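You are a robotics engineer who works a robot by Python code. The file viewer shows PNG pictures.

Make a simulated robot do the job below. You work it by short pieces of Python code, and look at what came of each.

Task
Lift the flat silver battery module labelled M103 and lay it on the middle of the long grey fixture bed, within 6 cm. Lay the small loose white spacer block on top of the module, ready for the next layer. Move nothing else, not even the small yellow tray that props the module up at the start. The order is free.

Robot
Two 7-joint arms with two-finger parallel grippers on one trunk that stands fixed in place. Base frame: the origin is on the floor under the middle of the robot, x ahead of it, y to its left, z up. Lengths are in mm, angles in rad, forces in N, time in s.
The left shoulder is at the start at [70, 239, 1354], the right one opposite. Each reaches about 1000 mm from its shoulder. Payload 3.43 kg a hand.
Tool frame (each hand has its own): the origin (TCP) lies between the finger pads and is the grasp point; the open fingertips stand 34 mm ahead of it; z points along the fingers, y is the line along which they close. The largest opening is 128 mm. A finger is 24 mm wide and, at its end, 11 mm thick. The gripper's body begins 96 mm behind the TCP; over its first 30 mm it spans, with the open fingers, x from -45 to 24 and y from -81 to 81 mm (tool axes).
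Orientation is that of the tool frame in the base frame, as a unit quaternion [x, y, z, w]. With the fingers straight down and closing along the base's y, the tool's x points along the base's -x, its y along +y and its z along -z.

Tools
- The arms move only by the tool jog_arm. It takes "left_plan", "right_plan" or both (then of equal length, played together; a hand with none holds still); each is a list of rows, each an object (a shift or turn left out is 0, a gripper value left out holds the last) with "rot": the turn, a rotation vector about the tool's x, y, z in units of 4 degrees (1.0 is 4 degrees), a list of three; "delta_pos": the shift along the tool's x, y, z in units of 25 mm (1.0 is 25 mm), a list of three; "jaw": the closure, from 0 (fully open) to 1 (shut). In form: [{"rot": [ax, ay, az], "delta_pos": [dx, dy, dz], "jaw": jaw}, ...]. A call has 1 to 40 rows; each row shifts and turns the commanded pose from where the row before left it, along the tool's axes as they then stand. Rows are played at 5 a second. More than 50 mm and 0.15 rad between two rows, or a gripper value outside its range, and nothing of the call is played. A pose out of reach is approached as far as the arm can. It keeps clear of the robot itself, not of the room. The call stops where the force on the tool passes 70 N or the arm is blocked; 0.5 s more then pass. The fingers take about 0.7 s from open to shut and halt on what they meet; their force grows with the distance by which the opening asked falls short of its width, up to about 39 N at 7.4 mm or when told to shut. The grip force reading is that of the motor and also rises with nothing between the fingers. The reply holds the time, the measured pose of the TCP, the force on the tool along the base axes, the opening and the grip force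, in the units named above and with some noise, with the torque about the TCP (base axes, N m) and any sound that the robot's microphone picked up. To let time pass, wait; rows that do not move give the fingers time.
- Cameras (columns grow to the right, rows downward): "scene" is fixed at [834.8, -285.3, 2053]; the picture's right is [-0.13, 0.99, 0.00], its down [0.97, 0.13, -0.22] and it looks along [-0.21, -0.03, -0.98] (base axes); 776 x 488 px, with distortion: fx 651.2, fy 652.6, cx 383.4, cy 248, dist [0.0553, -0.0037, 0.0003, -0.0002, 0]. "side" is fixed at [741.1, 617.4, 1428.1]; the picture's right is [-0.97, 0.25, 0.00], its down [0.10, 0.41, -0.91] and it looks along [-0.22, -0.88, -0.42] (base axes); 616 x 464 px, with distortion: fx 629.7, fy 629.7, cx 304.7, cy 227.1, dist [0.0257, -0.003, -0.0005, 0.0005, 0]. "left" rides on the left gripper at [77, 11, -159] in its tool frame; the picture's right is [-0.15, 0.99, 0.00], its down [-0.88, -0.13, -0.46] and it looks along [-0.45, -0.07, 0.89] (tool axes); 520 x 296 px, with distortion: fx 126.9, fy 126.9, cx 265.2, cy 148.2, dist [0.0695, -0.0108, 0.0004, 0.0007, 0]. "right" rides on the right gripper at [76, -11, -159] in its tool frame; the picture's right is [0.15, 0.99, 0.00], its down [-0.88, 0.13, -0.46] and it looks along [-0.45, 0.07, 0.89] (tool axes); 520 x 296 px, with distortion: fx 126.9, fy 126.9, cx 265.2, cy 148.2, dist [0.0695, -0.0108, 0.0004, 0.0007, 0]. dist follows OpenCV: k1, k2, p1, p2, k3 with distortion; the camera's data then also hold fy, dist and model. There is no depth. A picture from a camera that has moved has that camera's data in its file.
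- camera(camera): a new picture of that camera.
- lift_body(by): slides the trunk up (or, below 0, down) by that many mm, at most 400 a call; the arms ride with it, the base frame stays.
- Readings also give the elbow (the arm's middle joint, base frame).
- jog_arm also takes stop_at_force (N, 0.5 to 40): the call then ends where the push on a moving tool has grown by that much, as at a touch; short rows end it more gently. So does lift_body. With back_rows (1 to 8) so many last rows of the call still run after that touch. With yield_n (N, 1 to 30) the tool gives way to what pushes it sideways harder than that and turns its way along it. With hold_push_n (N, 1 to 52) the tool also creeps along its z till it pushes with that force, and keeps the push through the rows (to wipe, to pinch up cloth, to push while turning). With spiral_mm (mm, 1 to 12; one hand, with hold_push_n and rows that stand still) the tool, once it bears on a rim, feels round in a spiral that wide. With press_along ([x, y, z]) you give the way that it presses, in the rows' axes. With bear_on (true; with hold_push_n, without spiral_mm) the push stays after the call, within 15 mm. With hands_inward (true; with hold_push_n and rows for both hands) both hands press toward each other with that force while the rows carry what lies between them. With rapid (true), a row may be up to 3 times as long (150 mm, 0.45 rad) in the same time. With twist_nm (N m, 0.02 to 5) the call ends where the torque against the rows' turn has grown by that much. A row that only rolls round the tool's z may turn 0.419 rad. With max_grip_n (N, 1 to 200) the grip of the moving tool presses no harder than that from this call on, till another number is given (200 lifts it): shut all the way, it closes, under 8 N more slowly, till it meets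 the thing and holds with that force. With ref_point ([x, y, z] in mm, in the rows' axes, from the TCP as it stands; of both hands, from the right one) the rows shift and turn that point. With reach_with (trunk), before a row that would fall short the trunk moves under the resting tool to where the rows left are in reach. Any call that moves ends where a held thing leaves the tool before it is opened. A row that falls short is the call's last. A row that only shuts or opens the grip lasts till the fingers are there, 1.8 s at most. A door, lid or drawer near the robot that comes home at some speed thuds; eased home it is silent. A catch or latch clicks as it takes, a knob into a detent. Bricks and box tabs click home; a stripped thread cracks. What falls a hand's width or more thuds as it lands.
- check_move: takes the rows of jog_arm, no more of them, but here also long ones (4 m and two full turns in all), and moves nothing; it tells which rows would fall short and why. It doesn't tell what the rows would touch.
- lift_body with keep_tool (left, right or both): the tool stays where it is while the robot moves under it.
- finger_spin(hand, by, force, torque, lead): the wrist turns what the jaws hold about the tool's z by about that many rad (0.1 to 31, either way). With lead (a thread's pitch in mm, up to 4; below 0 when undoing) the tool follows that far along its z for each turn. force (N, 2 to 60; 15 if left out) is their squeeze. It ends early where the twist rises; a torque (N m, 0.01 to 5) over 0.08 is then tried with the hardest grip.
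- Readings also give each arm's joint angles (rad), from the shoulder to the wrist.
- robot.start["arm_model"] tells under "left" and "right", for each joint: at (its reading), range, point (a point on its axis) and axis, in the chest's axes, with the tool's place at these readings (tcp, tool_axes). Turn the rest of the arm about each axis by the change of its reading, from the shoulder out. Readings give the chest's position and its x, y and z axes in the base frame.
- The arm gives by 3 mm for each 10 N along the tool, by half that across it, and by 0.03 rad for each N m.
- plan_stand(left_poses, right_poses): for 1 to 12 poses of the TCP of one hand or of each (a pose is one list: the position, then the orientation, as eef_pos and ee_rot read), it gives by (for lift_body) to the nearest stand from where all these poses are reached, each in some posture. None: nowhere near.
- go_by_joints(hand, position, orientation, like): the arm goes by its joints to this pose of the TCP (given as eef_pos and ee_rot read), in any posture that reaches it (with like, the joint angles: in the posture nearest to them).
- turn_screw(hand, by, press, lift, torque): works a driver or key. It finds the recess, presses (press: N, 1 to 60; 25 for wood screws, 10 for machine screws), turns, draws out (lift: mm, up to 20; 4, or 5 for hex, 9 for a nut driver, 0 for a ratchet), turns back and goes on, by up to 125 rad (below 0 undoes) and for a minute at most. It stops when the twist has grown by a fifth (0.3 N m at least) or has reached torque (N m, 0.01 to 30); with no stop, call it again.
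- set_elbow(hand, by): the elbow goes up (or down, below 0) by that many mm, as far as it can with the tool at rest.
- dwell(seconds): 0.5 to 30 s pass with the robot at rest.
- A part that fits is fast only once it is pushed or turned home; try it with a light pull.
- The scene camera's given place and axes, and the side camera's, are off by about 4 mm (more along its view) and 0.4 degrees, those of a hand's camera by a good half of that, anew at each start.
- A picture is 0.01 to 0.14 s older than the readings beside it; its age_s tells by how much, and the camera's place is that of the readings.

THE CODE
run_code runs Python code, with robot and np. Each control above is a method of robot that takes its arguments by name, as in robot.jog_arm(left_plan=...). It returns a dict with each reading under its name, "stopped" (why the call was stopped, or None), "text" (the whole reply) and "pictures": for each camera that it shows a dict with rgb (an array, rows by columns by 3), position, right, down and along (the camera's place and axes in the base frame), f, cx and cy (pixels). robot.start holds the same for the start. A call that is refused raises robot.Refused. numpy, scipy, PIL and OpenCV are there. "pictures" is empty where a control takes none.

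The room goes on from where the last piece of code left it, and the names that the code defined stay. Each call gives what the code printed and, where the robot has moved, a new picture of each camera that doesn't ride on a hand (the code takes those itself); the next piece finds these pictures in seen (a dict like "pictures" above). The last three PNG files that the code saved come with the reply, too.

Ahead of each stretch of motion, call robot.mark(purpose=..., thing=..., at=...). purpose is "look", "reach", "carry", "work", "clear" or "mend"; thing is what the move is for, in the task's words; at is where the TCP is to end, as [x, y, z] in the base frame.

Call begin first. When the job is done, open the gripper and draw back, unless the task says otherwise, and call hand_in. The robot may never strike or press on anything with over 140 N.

Request:
begin()

```text
The code runs in /workdir/runs/start0.
t: 0.0
left_eef_pos: [614.5, -18.9, 1221.4]
left_ee_rot: [0.001, 1.0, 0.001, 0.0]
left_contact_force: [0.5, -0.6, 0.4]
left_moment: [-0.04, -0.01, -0.02]
left_finger_gap: 128.1
left_grip_force: 0.1
left_joint angles: [1.649, 0.206, -1.398, 1.51, -1.506, 1.763, -1.827]
left_elbow: [495.5, 294.6, 1392.1]
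right_eef_pos: [408.8, -470.6, 1191.5]
right_ee_rot: [0.003, 1.0, 0.001, 0.0]
right_contact_force: [-0.3, 0.1, -0.3]
right_moment: [-0.03, 0.01, 0.03]
right_finger_gap: 127.9
right_grip_force: 0.0
right_joint angles: [1.168, 1.47, -0.897, 2.204, -1.443, 1.81, -2.403]
right_elbow: [141.4, -662.9, 1347.1]
trunk travel left (down, up): [-834.0, 106.0]
chest position: [5.2, -2.3, 1354.3]
chest axes: [[1.0, -0.0004, -0.0036], [0.0004, 1.0, 0.0019], [0.0036, -0.0019, 1.0]]
at 0 s; pictures: scene, side
```

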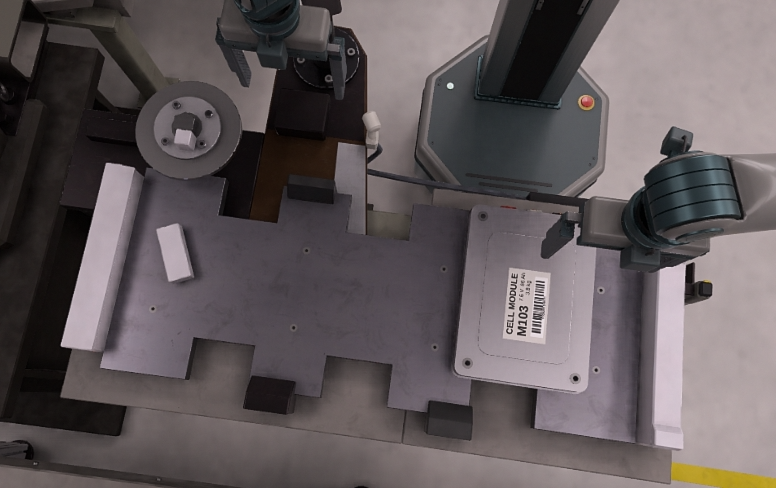

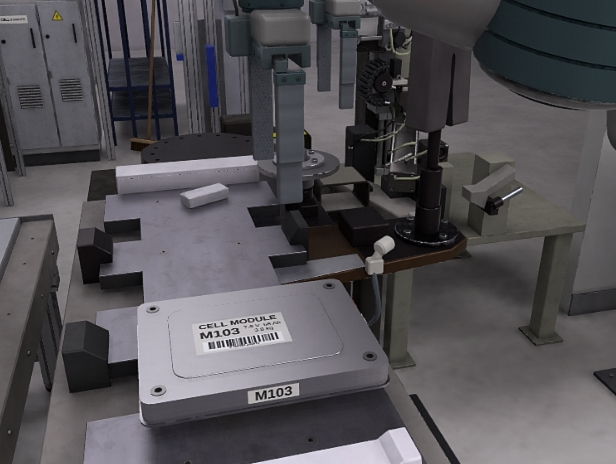

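```python
import numpy as np, cv2, json
from PIL import Image
print(robot.start.keys())
print(robot.start['arm_model'])
P={}
for c in ['scene','side','left','right']:
    r=robot.camera(camera=c)
    P[c]=r['pictures'][c]
    print(c,{k:v for k,v in P[c].items() if k!='rgb'})
def up(im,s=2): return cv2.resize(im,None,fx=s,fy=s,interpolation=cv2.INTER_CUBIC)
Image.fromarray(up(P['scene']['rgb'])).save('scene0.png')
Image.fromarray(up(P['side']['rgb'])).save('side0.png')
Image.fromarray(np.vstack([up(P['left']['rgb']),up(P['right']['rgb'])])).save('hands0.png')
```

```text
dict_keys(['stopped', 'text', 't', 'left_eef_pos', 'left_ee_rot', 'left_contact_force', 'left_moment', 'left_finger_gap', 'left_grip_force', 'left_joint angles', 'left_elbow', 'right_eef_pos', 'right_ee_rot', 'right_contact_force', 'right_moment', 'right_finger_gap', 'right_grip_force', 'right_joint angles', 'right_elbow', 'trunk travel left (down, up)', 'chest position', 'chest axes', 'pictures', 'arm_model'])
{'left': {'at': [1.65003, 0.20682, -1.39783, 1.50884, -1.50622, 1.76243, -1.82719], 'range': [[-1.15192, 2.96706], [-0.40143, 2.56563], [-2.56563, 2.56563], [0.03491, 2.51327], [-2.86234, 2.86234], [-2.00713, 2.00713], [-3.00197, 3.00197]], 'point': [[65.1, 165.9, 0.3], [65.1, 242.0, 0.1], [190.4, 268.4, 10.5], [489.0, 298.6, 40.9], [547.1, 205.0, 64.1], [603.7, -12.3, 108.6], [604.0, -12.4, 53.6]], 'axis': [[0.0, -1.0, 0.0019], [-0.0828, 0.0019, 0.9966], [-0.9753, -0.2054, -0.0806], [0.1167, -0.1702, -0.9785], [-0.2473, 0.9492, -0.1947], [0.9674, 0.2531, 0.0054], [-0.0063, 0.0028, 1.0]], 'slides': [False, False, False, False, False, False, False], 'tcp': [605.2, -12.9, -127.4], 'tool_axes': [[-1.0, 0.0005, -0.0063], [0.0006, 1.0, -0.0028], [0.0063, -0.0028, -1.0]]}, 'right': {'at': [1.1671, 1.47009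, -0.8971, 2.20348, -1.44374, 1.80956, -2.40384], 'range': [[-1.15192, 2.96706], [-0.40143, 2.56563], [-2.56563, 2.56563], [0.03491, 2.51327], [-2.86234, 2.86234], [-2.00713, 2.00713], [-3.00197, 3.00197]], 'point': [[65.1, -160.7, 0.9], [65.1, -236.8, 1.1], [77.0, -364.7, -3.7], [136.1, -660.5, -6.0], [234.4, -614.9, 24.2], [398.9, -465.6, 79.4], [399.4, -465.8, 24.4]], 'axis': [[0.0, -1.0, 0.0019], [-0.3894, -0.0018, -0.9211], [0.0927, -0.995, -0.0373], [-0.2674, -0.0609, 0.9616], [0.7186, 0.6522, 0.2412], [-0.6706, 0.7417, -0.0077], [0.0087, -0.0025, -1.0]], 'slides': [False, False, False, False, False, False, False], 'tcp': [401.0, -466.2, -156.6], 'tool_axes': [[-1.0, 0.0026, -0.0087], [0.0026, 1.0, -0.0025], [0.0087, -0.0025, -1.0]]}}
scene {'position': array([ 834.8, -285.3, 2053. ]), 'right': array([-0.1341,  0.991 ,  0.    ]), 'down': array([ 0.9674,  0.1309, -0.217 ]), 'along': array([-0.215 , -0.0291, -0.9762]), 'f': 651.2, 'cx': 383.4, 'cy': 248.0, 'fy': 652.6, 'dist': array([ 0.0553, -0.0037,  0.0003, -0.0002,  0.    ]), 'model': 'radial', 'age_s': 0.042}
side {'position': array([ 741.1,  617.4, 1428.1]), 'right': array([-0.9688,  0.2477,  0.    ]), 'down': array([ 0.1045,  0.4088, -0.9066]), 'along': array([-0.2246, -0.8783, -0.422 ]), 'f': 629.7, 'cx': 304.7, 'cy': 227.1, 'fy': 629.7, 'dist': array([ 0.0257, -0.003 , -0.0005,  0.0005,  0.    ]), 'model': 'radial', 'age_s': 0.042}
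left {'position': array([ 537.7,   -6.4, 1380.2]), 'right': array([0.147 , 0.9891, 0.0011]), 'down': array([ 0.8814, -0.1316,  0.4535]), 'along': array([ 0.4488, -0.0657, -0.8912]), 'f': 126.9, 'cx': 265.2, 'cy': 148.2, 'fy': 126.9, 'dist': array([ 0.0695, -0.0108,  0.0004,  0.0007,  0.    ]), 'model': 'radial', 'age_s': 0.046}
right {'position': array([ 333.5, -483.6, 1351.2]), 'right': array([-1.432e-01,  9.897e-01,  7.000e-04]), 'down': array([0.8803, 0.127 , 0.4571]), 'along': array([ 0.4524,  0.0662, -0.8894]), 'f': 126.9, 'cx': 265.2, 'cy': 148.2, 'fy': 126.9, 'dist': array([ 0.0695, -0.0108,  0.0004,  0.0007,  0.    ]), 'model': 'radial', 'age_s': 0.023}
at 0 s; pictures: scene0.png, side0.png, hands0.png
```

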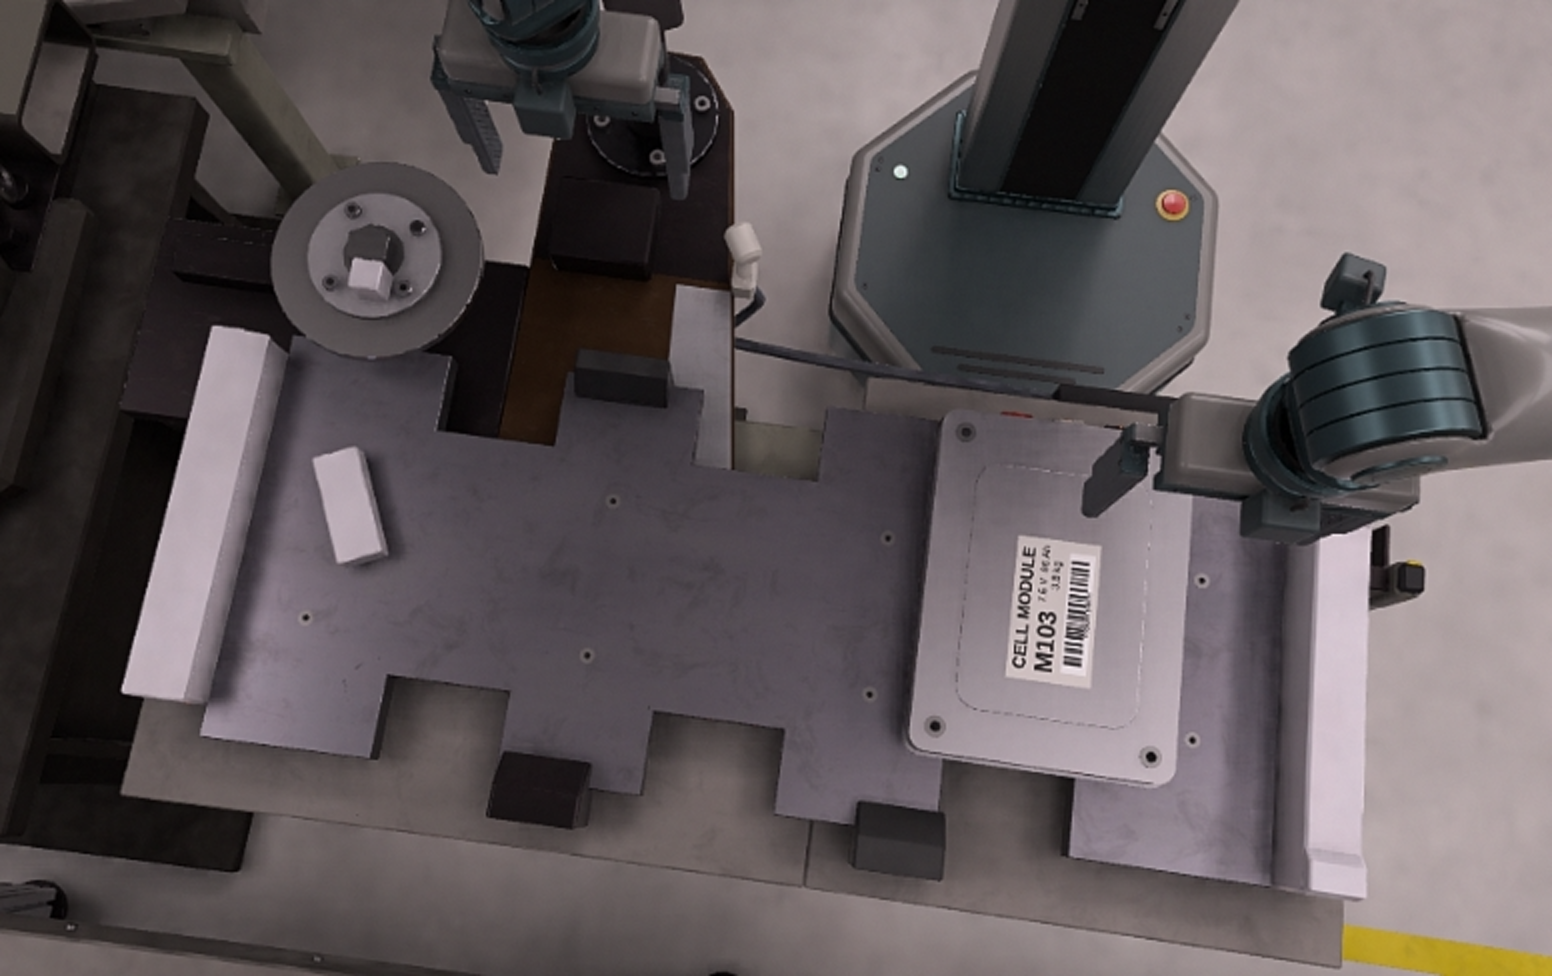

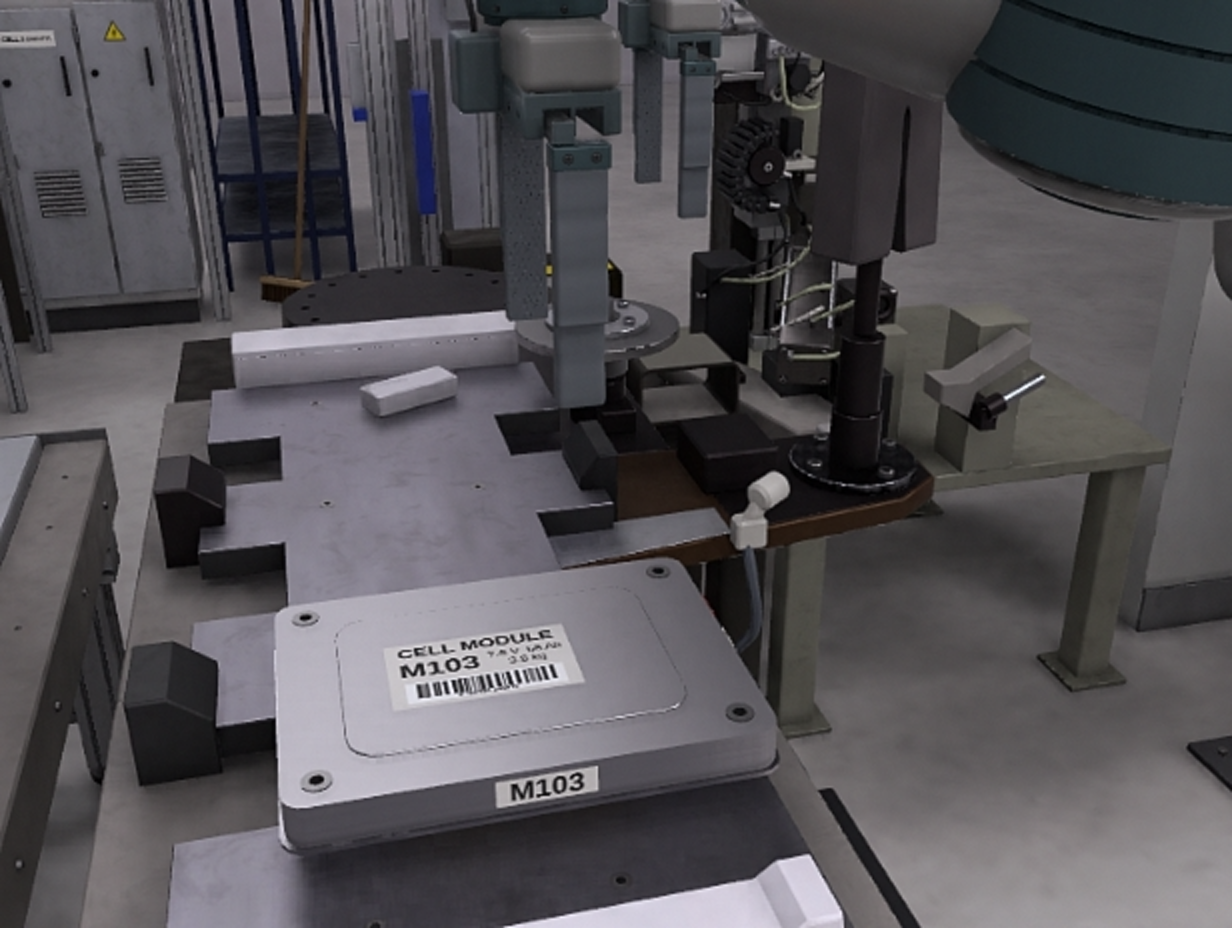

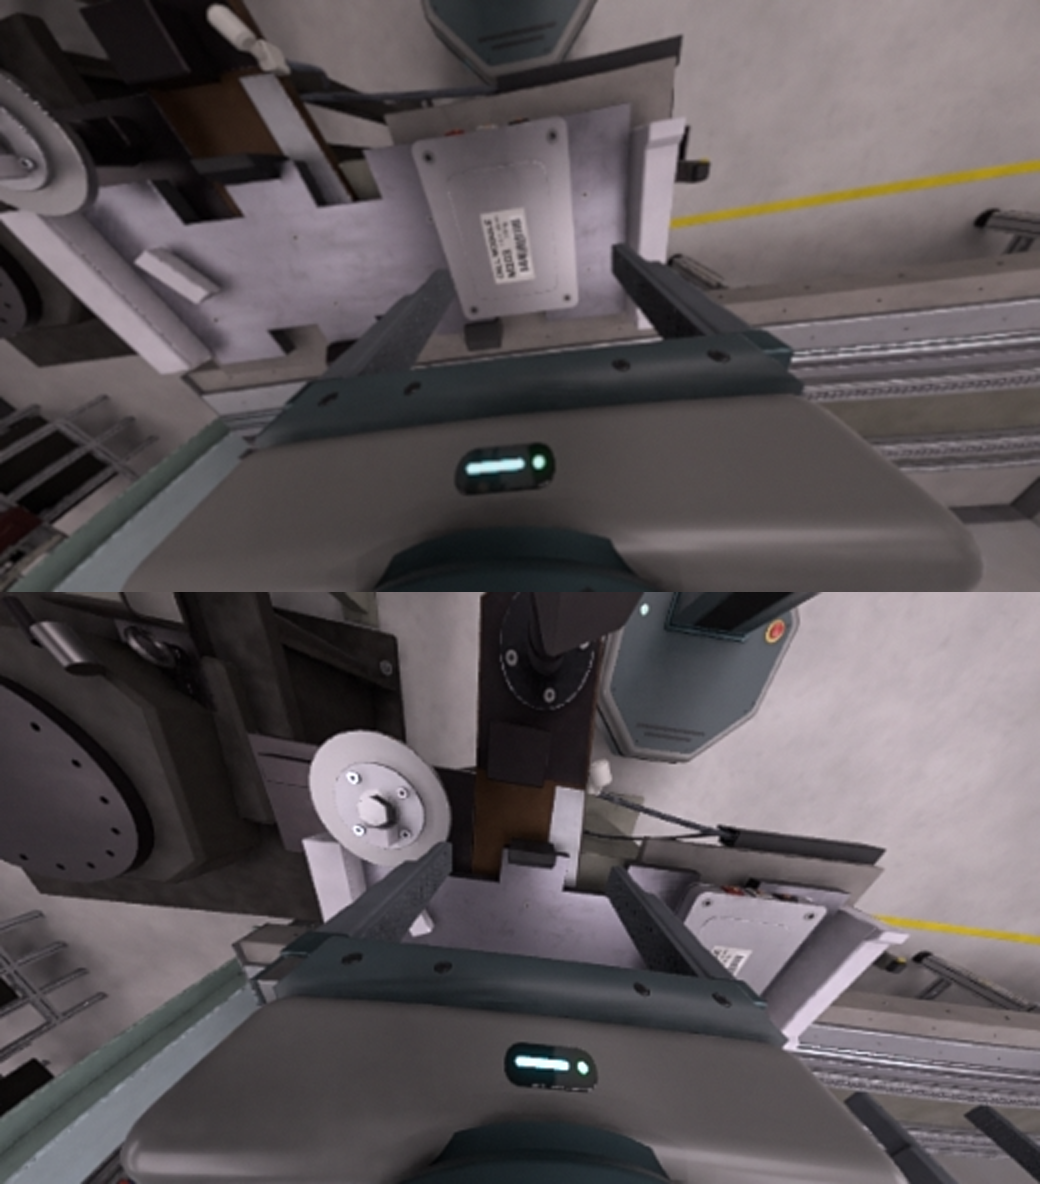

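```python
def crop(im,x0,y0,x1,y1,s,grid=True,step=10):
    c=cv2.resize(im[y0:y1,x0:x1],None,fx=s,fy=s,interpolation=cv2.INTER_CUBIC).copy()
    if grid:
        for x in range((x0//step+1)*step,x1,step):
            X=int((x-x0+0.5)*s); cv2.line(c,(X,0),(X,6),(255,255,0),1)
            if x%(2*step)==0: cv2.putText(c,str(x),(X-12,18),cv2.FONT_HERSHEY_SIMPLEX,0.4,(255,255,0),1)
        for y in range((y0//step+1)*step,y1,step):
            Y=int((y-y0+0.5)*s); cv2.line(c,(0,Y),(6,Y),(255,255,0),1)
            if y%(2*step)==0: cv2.putText(c,str(y),(8,Y+4),cv2.FONT_HERSHEY_SIMPLEX,0.4,(255,255,0),1)
    return c
def avg(cam,n=8):
    ims=[robot.camera(camera=cam)['pictures'][cam] for i in range(n)]
    p=dict(ims[-1]); p['rgb']=np.mean([i['rgb'].astype(float) for i in ims],0).round().astype(np.uint8); return p
A={c:avg(c) for c in ['scene','side','left','right']}
Image.fromarray(crop(A['scene']['rgb'],430,180,700,460,5)).save('a.png')
Image.fromarray(crop(A['side']['rgb'],100,260,430,464,5)).save('b.png')
Image.fromarray(crop(A['left']['rgb'],170,20,360,190,7)).save('c.png')
```

```text
at 0 s; pictures: a.png, b.png, c.png
```

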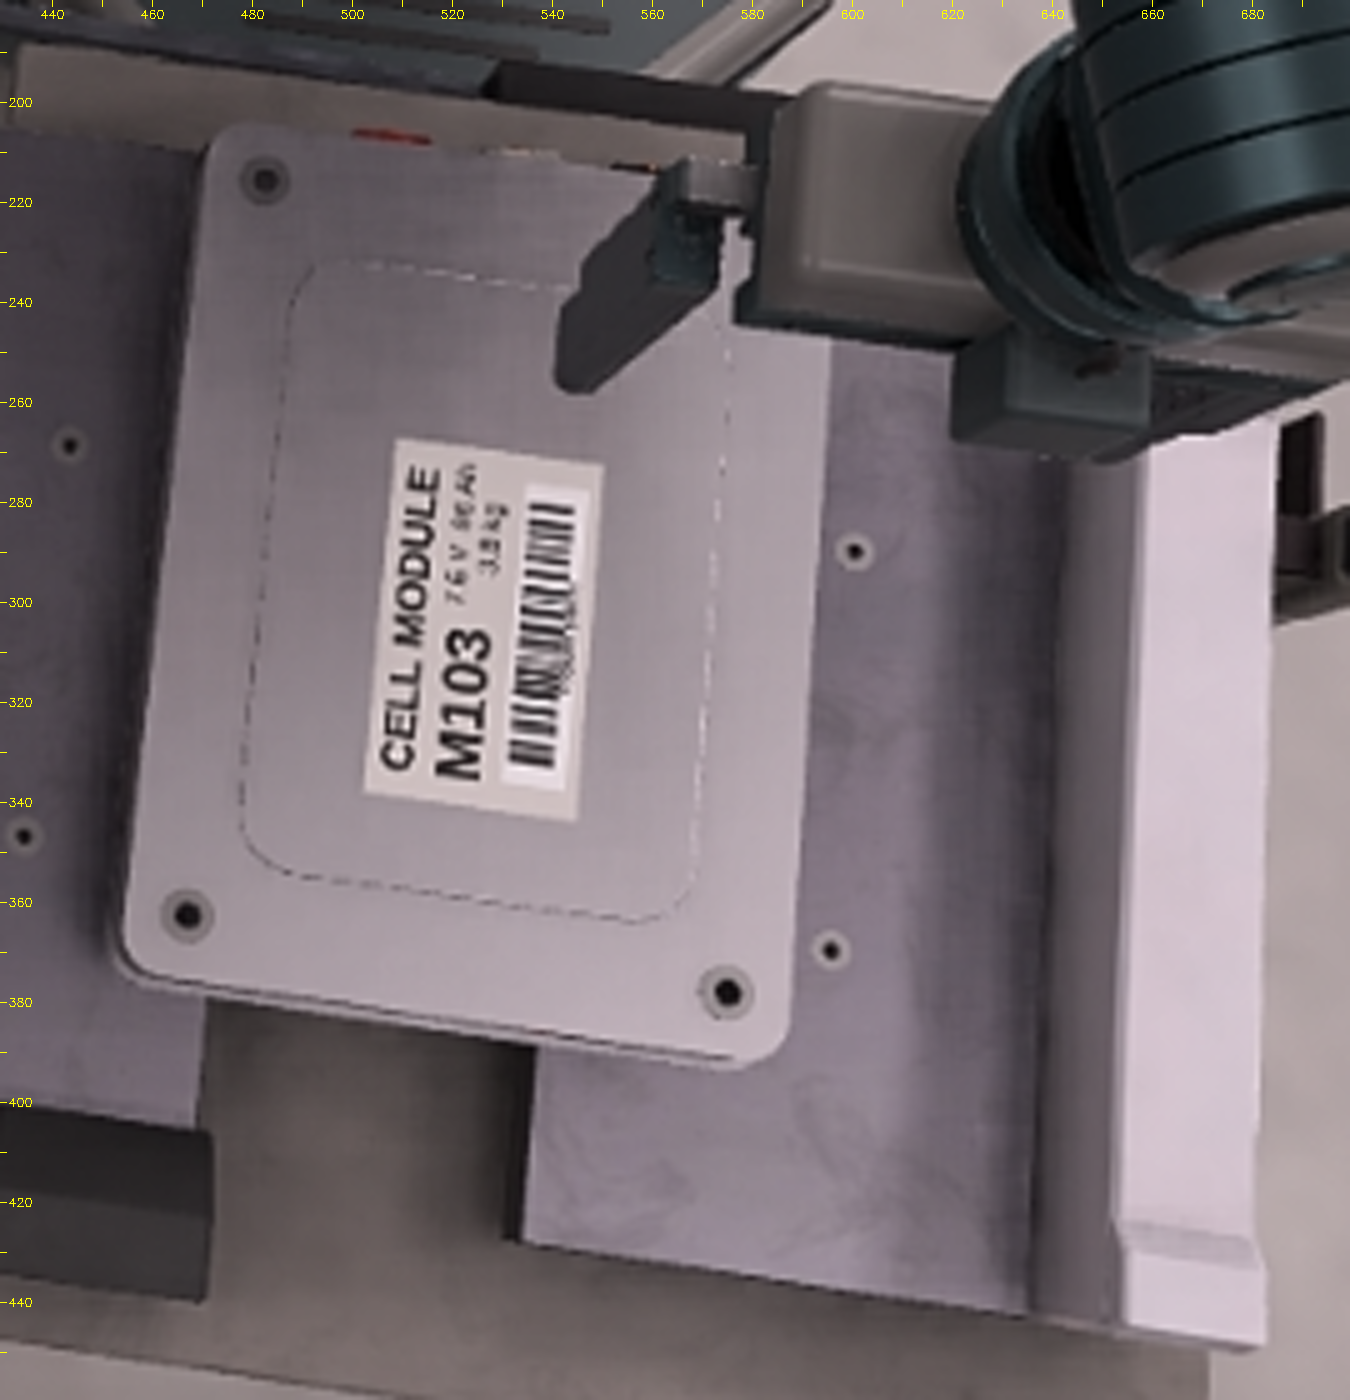

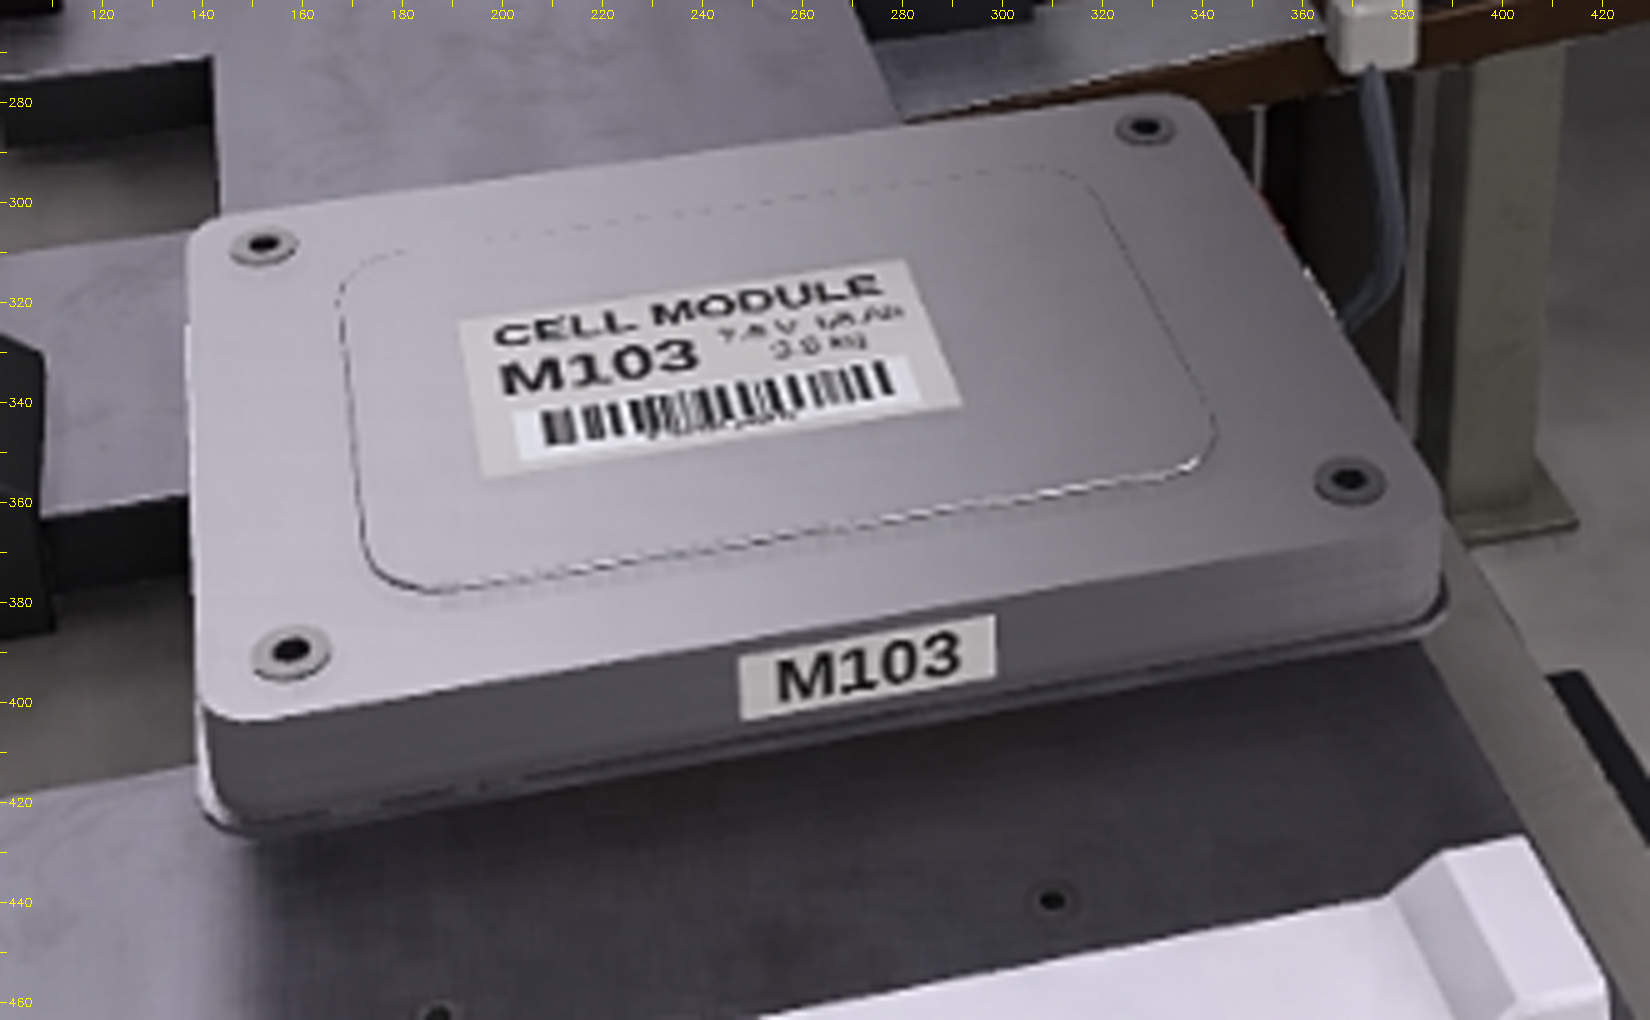

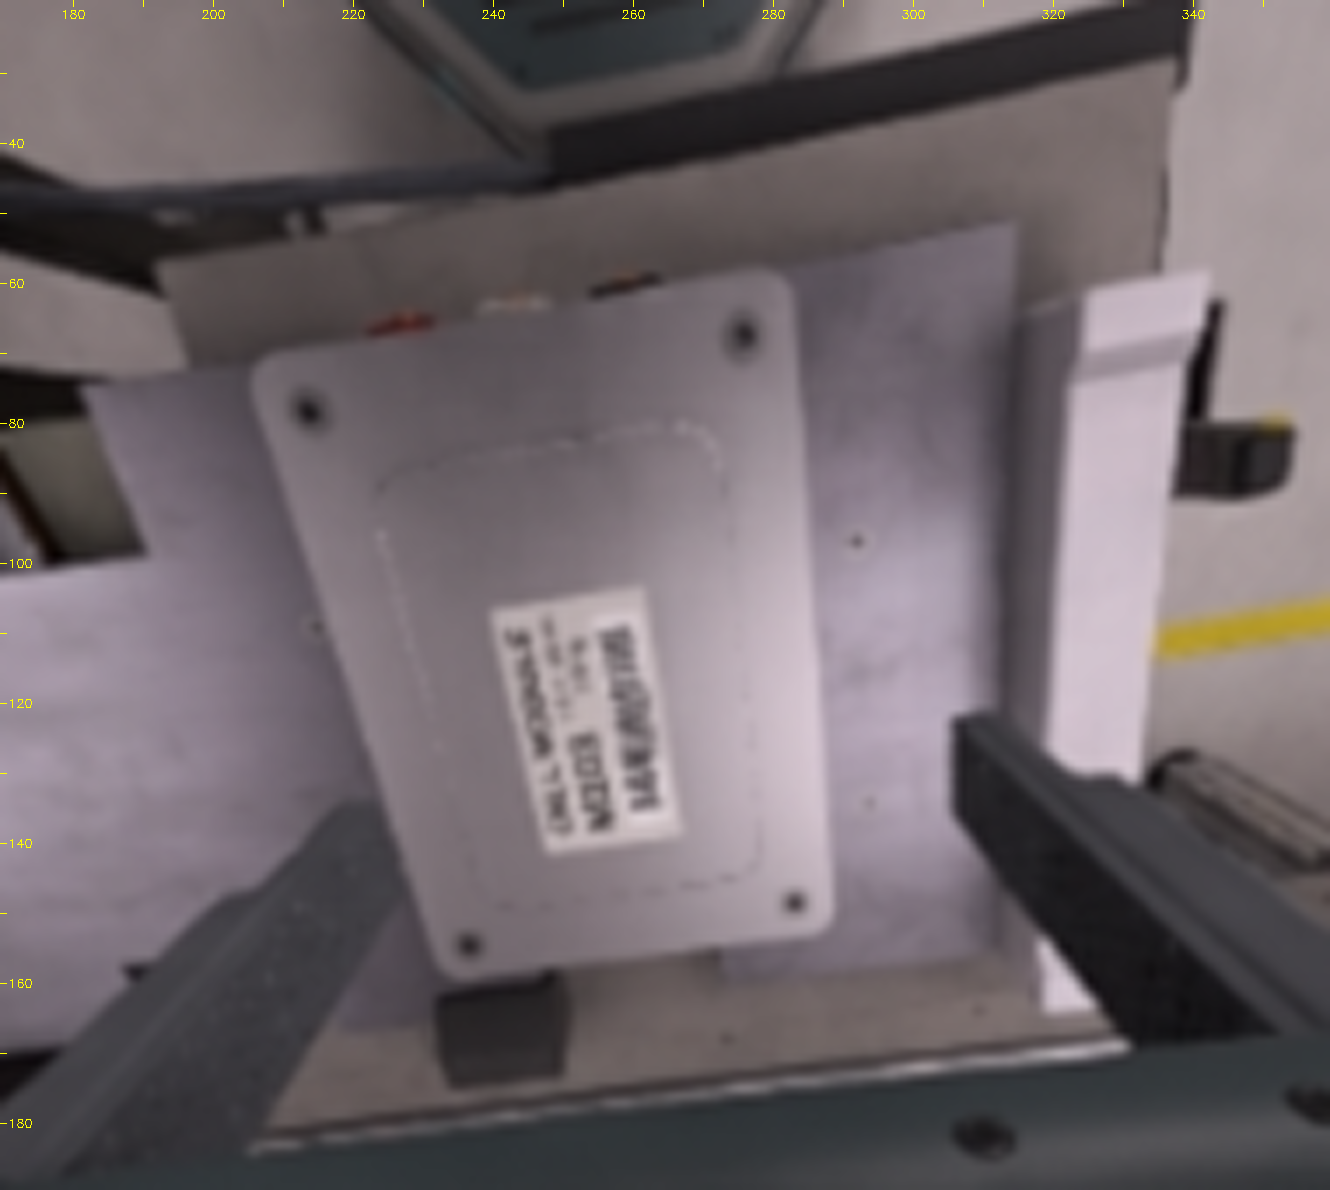

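```python
def K(p): return np.array([[p['f'],0,p['cx']],[0,p.get('fy',p['f']),p['cy']],[0,0,1.]])
def Rm(p): return np.array([p['right'],p['down'],p['along']])
def ray(p,u,v):
    n=cv2.undistortPointsIter(np.array([[[u,v]]],float),K(p),np.array(p['dist'],float),None,None,(3,50,1e-9))[0,0]
    d=Rm(p).T@np.array([n[0],n[1],1]); return np.array(p['position'],float),d/np.linalg.norm(d)
def proj(p,X):
    X=np.atleast_2d(np.array(X,float)); c=(X-p['position'])@Rm(p).T
    return cv2.projectPoints(c,np.zeros(3),np.zeros(3),K(p),np.array(p['dist'],float))[0][:,0]
def tri(obs):
    M=np.zeros((3,3));b=np.zeros(3);rs=[ray(p,u,v) for p,u,v in obs]
    for o,d in rs:
        Q=np.eye(3)-np.outer(d,d);M+=Q;b+=Q@o
    X=np.linalg.solve(M,b)
    return X.round(1),[round(float(np.linalg.norm(np.cross(X-o,d))),1) for o,d in rs]
def onz(p,u,v,z):
    o,d=ray(p,u,v); return (o+d*(z-o[2])/d[2]).round(1)
S,D,L,R_=A['scene'],A['side'],A['left'],A['right']
def sc(x,y): return (S,430+x/5-.5,180+y/5-.5)
def sd(x,y): return (D,100+x/5-.5,260+y/5-.5)
def lf(x,y): return (L,170+x/7-.5,20+y/7-.5)
pts={'h_near_right':[sc(265,181),sd(1145,127),lf(309,411)],
'h_far_right':[sc(188,915),sd(263,243),lf(469,945)],
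'h_far_left':[sc(727,992),sd(291,650),lf(795,903)],
'h_near_left':[sd(1349,480),lf(743,334)],
'bedhole near':[sc(855,551),sd(1052,901),lf(856,541)],
'bedhole far':[sc(831,950),sd(438,1016),lf(870,803)],
'lab1':[sc(397,438),sd(905,260),lf(492,608)],
'lab2':[sc(604,465),sd(962,404),lf(642,587)],
'lab3':[sc(576,821),sd(484,478),lf(683,835)],
'lab4':[sc(364,791),sd(459,321),lf(547,856)],
}
for k,o in pts.items(): print(k,tri(o), tri(o[:2]))
Image.fromarray(crop(A['scene']['rgb'],40,140,400,440,4)).save('a.png')
Image.fromarray(crop(A['side']['rgb'],60,130,400,340,5)).save('b.png')
Image.fromarray(crop(A['right']['rgb'],280,100,470,240,8)).save('c.png')
```

```text
h_near_right (array([ 509.3, -152.9,  957.6]), [4.4, 2.6, 3.4]) (array([ 510.5, -154.4,  958.4]), [3.1, 3.1])
h_far_right (array([ 763.5, -153.3,  956.9]), [3.6, 3.1, 3.3]) (array([ 764.1, -155. ,  958.3]), [2.7, 2.7])
h_far_left (array([763.3,  24.8, 958.2]), [4.6, 2.9, 4.0]) (array([764.1,  22. , 958.2]), [3.0, 3.0])
h_near_left (array([507.6,  27.1, 962.6]), [1.4, 1.4]) (array([507.6,  27.1, 962.6]), [1.4, 1.4])
bedhole near (array([598.1,  77.3, 894. ]), [5.2, 2.3, 4.2]) (array([599.5,  75.3, 893.7]), [3.3, 3.3])
bedhole far (array([739.3,  77.8, 894. ]), [5.3, 2.8, 4.8]) (array([740.6,  74.8, 893.6]), [3.3, 3.3])
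lab1 (array([593.6, -98.7, 958. ]), [4.7, 3.0, 4.0]) (array([ 594.8, -100.9,  958.9]), [3.2, 3.2])
lab2 (array([594. , -29. , 959.1]), [4.2, 2.4, 3.2]) (array([595.1, -30.7, 959.5]), [3.0, 3.0])
lab3 (array([715. , -28.5, 958.6]), [4.3, 3.0, 3.5]) (array([715.7, -30.9, 958.8]), [3.1, 3.1])
lab4 (array([715.3, -99.3, 958.9]), [3.7, 3.2, 2.7]) (array([ 715.5, -101.3,  959.1]), [3.1, 3.1])
at 0 s; pictures: a.png, b.png, c.png
```

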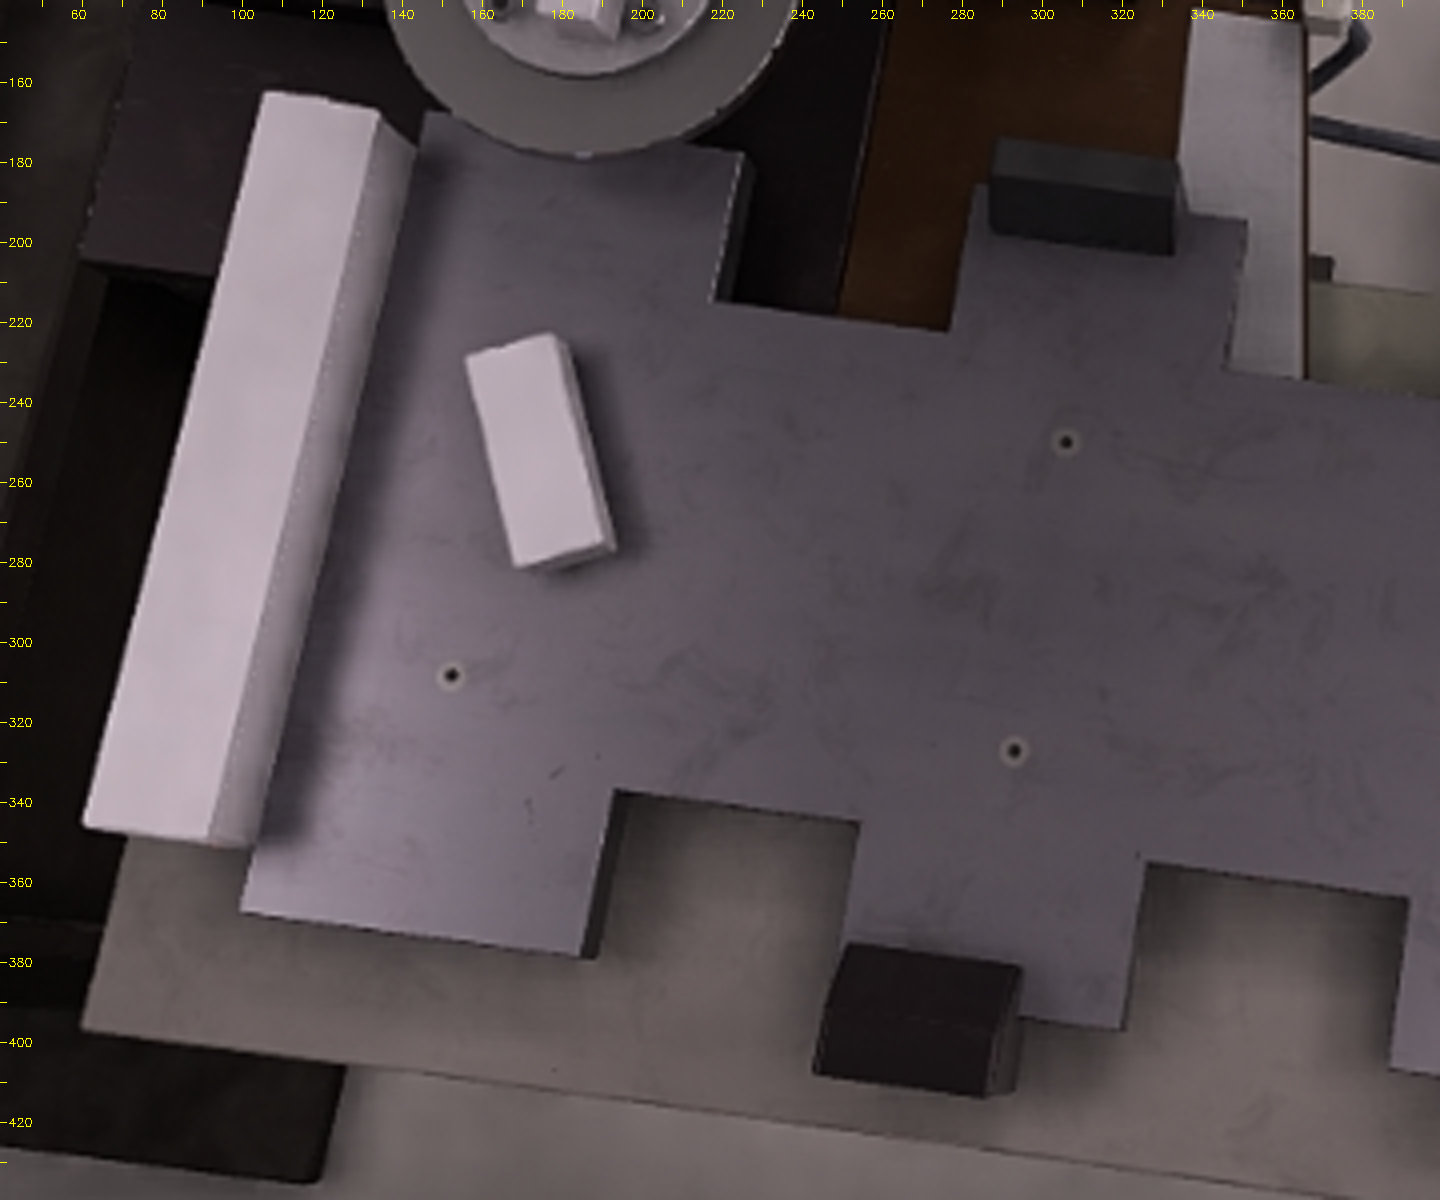

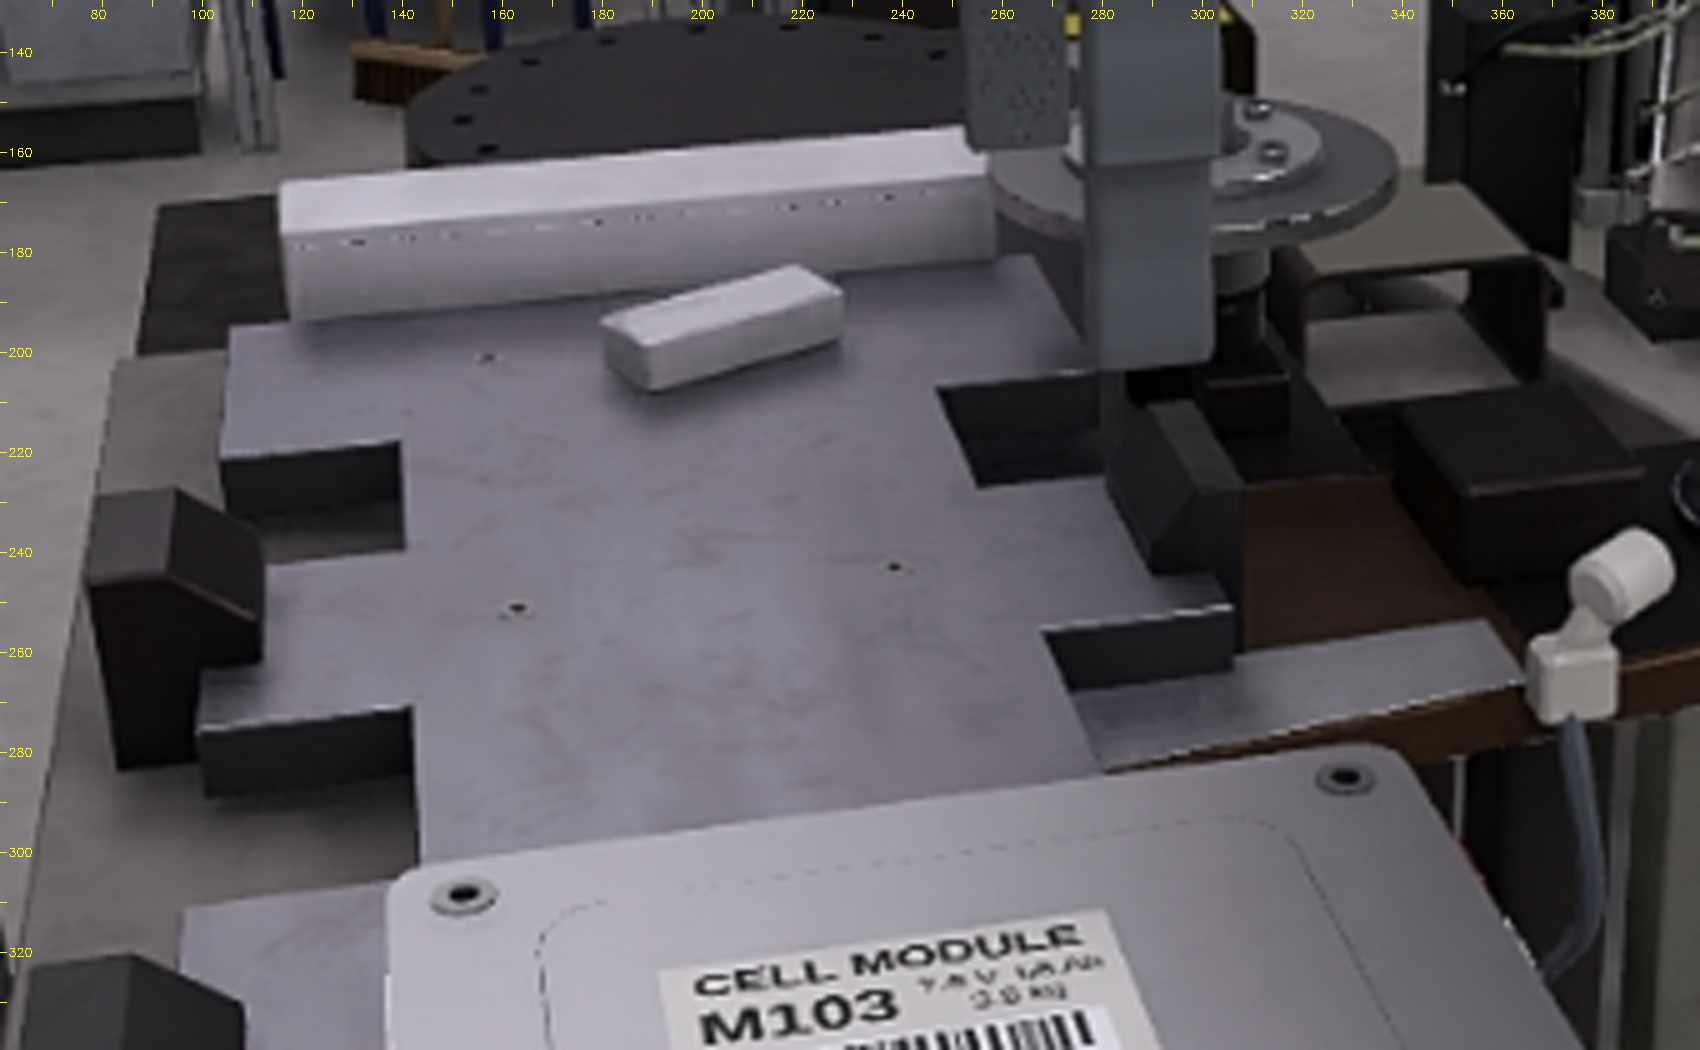

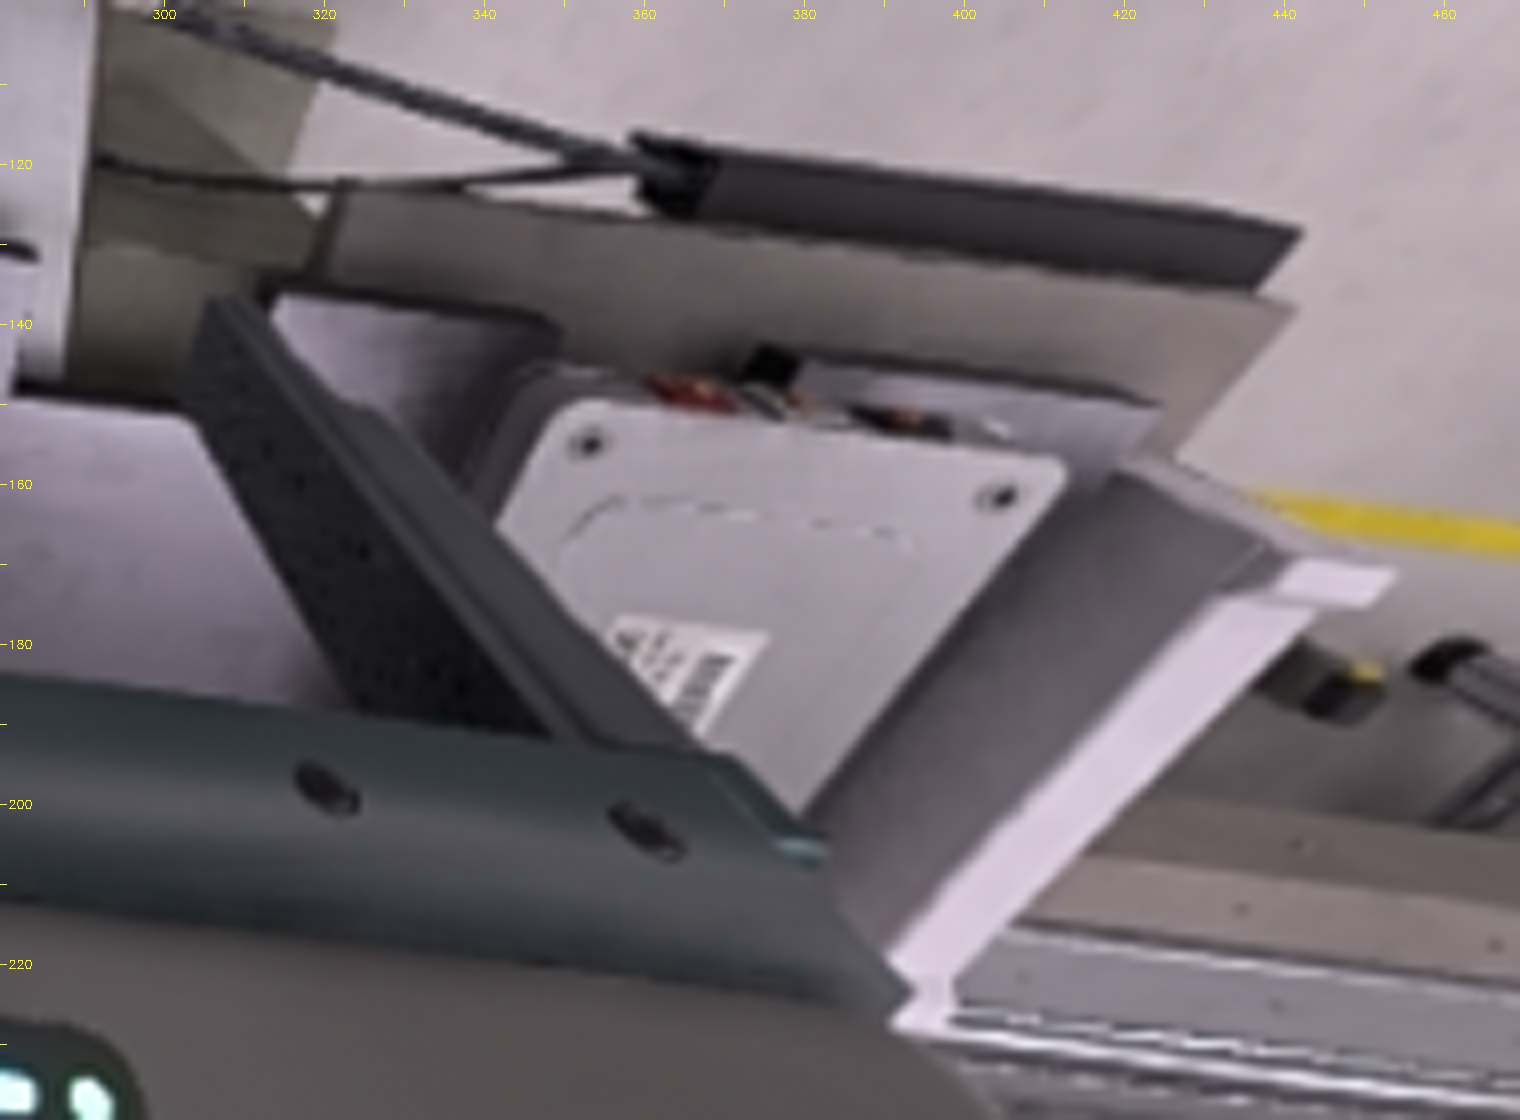

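```python
from scipy.spatial.transform import Rotation as Rot
st=robot.start
def fing(pos,q,gap=128):
    Rt=Rot.from_quat(q).as_matrix(); out=[]
    for s in (-1,1):
        for x in (-12,12):
            for y in (gap/2,gap/2+11):
                out.append(np.array(pos)+Rt@np.array([x,s*y,34]))
    return np.array(out)
def over(p,box,s,X):
    c=crop(p['rgb'],*box,s)
    for uv in proj(p,X):
        cv2.circle(c,(int((uv[0]-box[0]+.5)*s),int((uv[1]-box[1]+.5)*s)),2,(255,0,0),-1)
    return c
FL=fing(st['left_eef_pos'],st['left_ee_rot']);FR=fing(st['right_eef_pos'],st['right_ee_rot'])
FF=np.vstack([FL,FR])
Image.fromarray(over(D,(215,0,375,215),6,FF)).save('a.png')
Image.fromarray(over(S,(205,0,365,115),8,FF)).save('b.png')
Image.fromarray(over(S,(530,190,690,280),8,FF)).save('c.png')
```

```text
at 0 s; pictures: a.png, b.png, c.png
```

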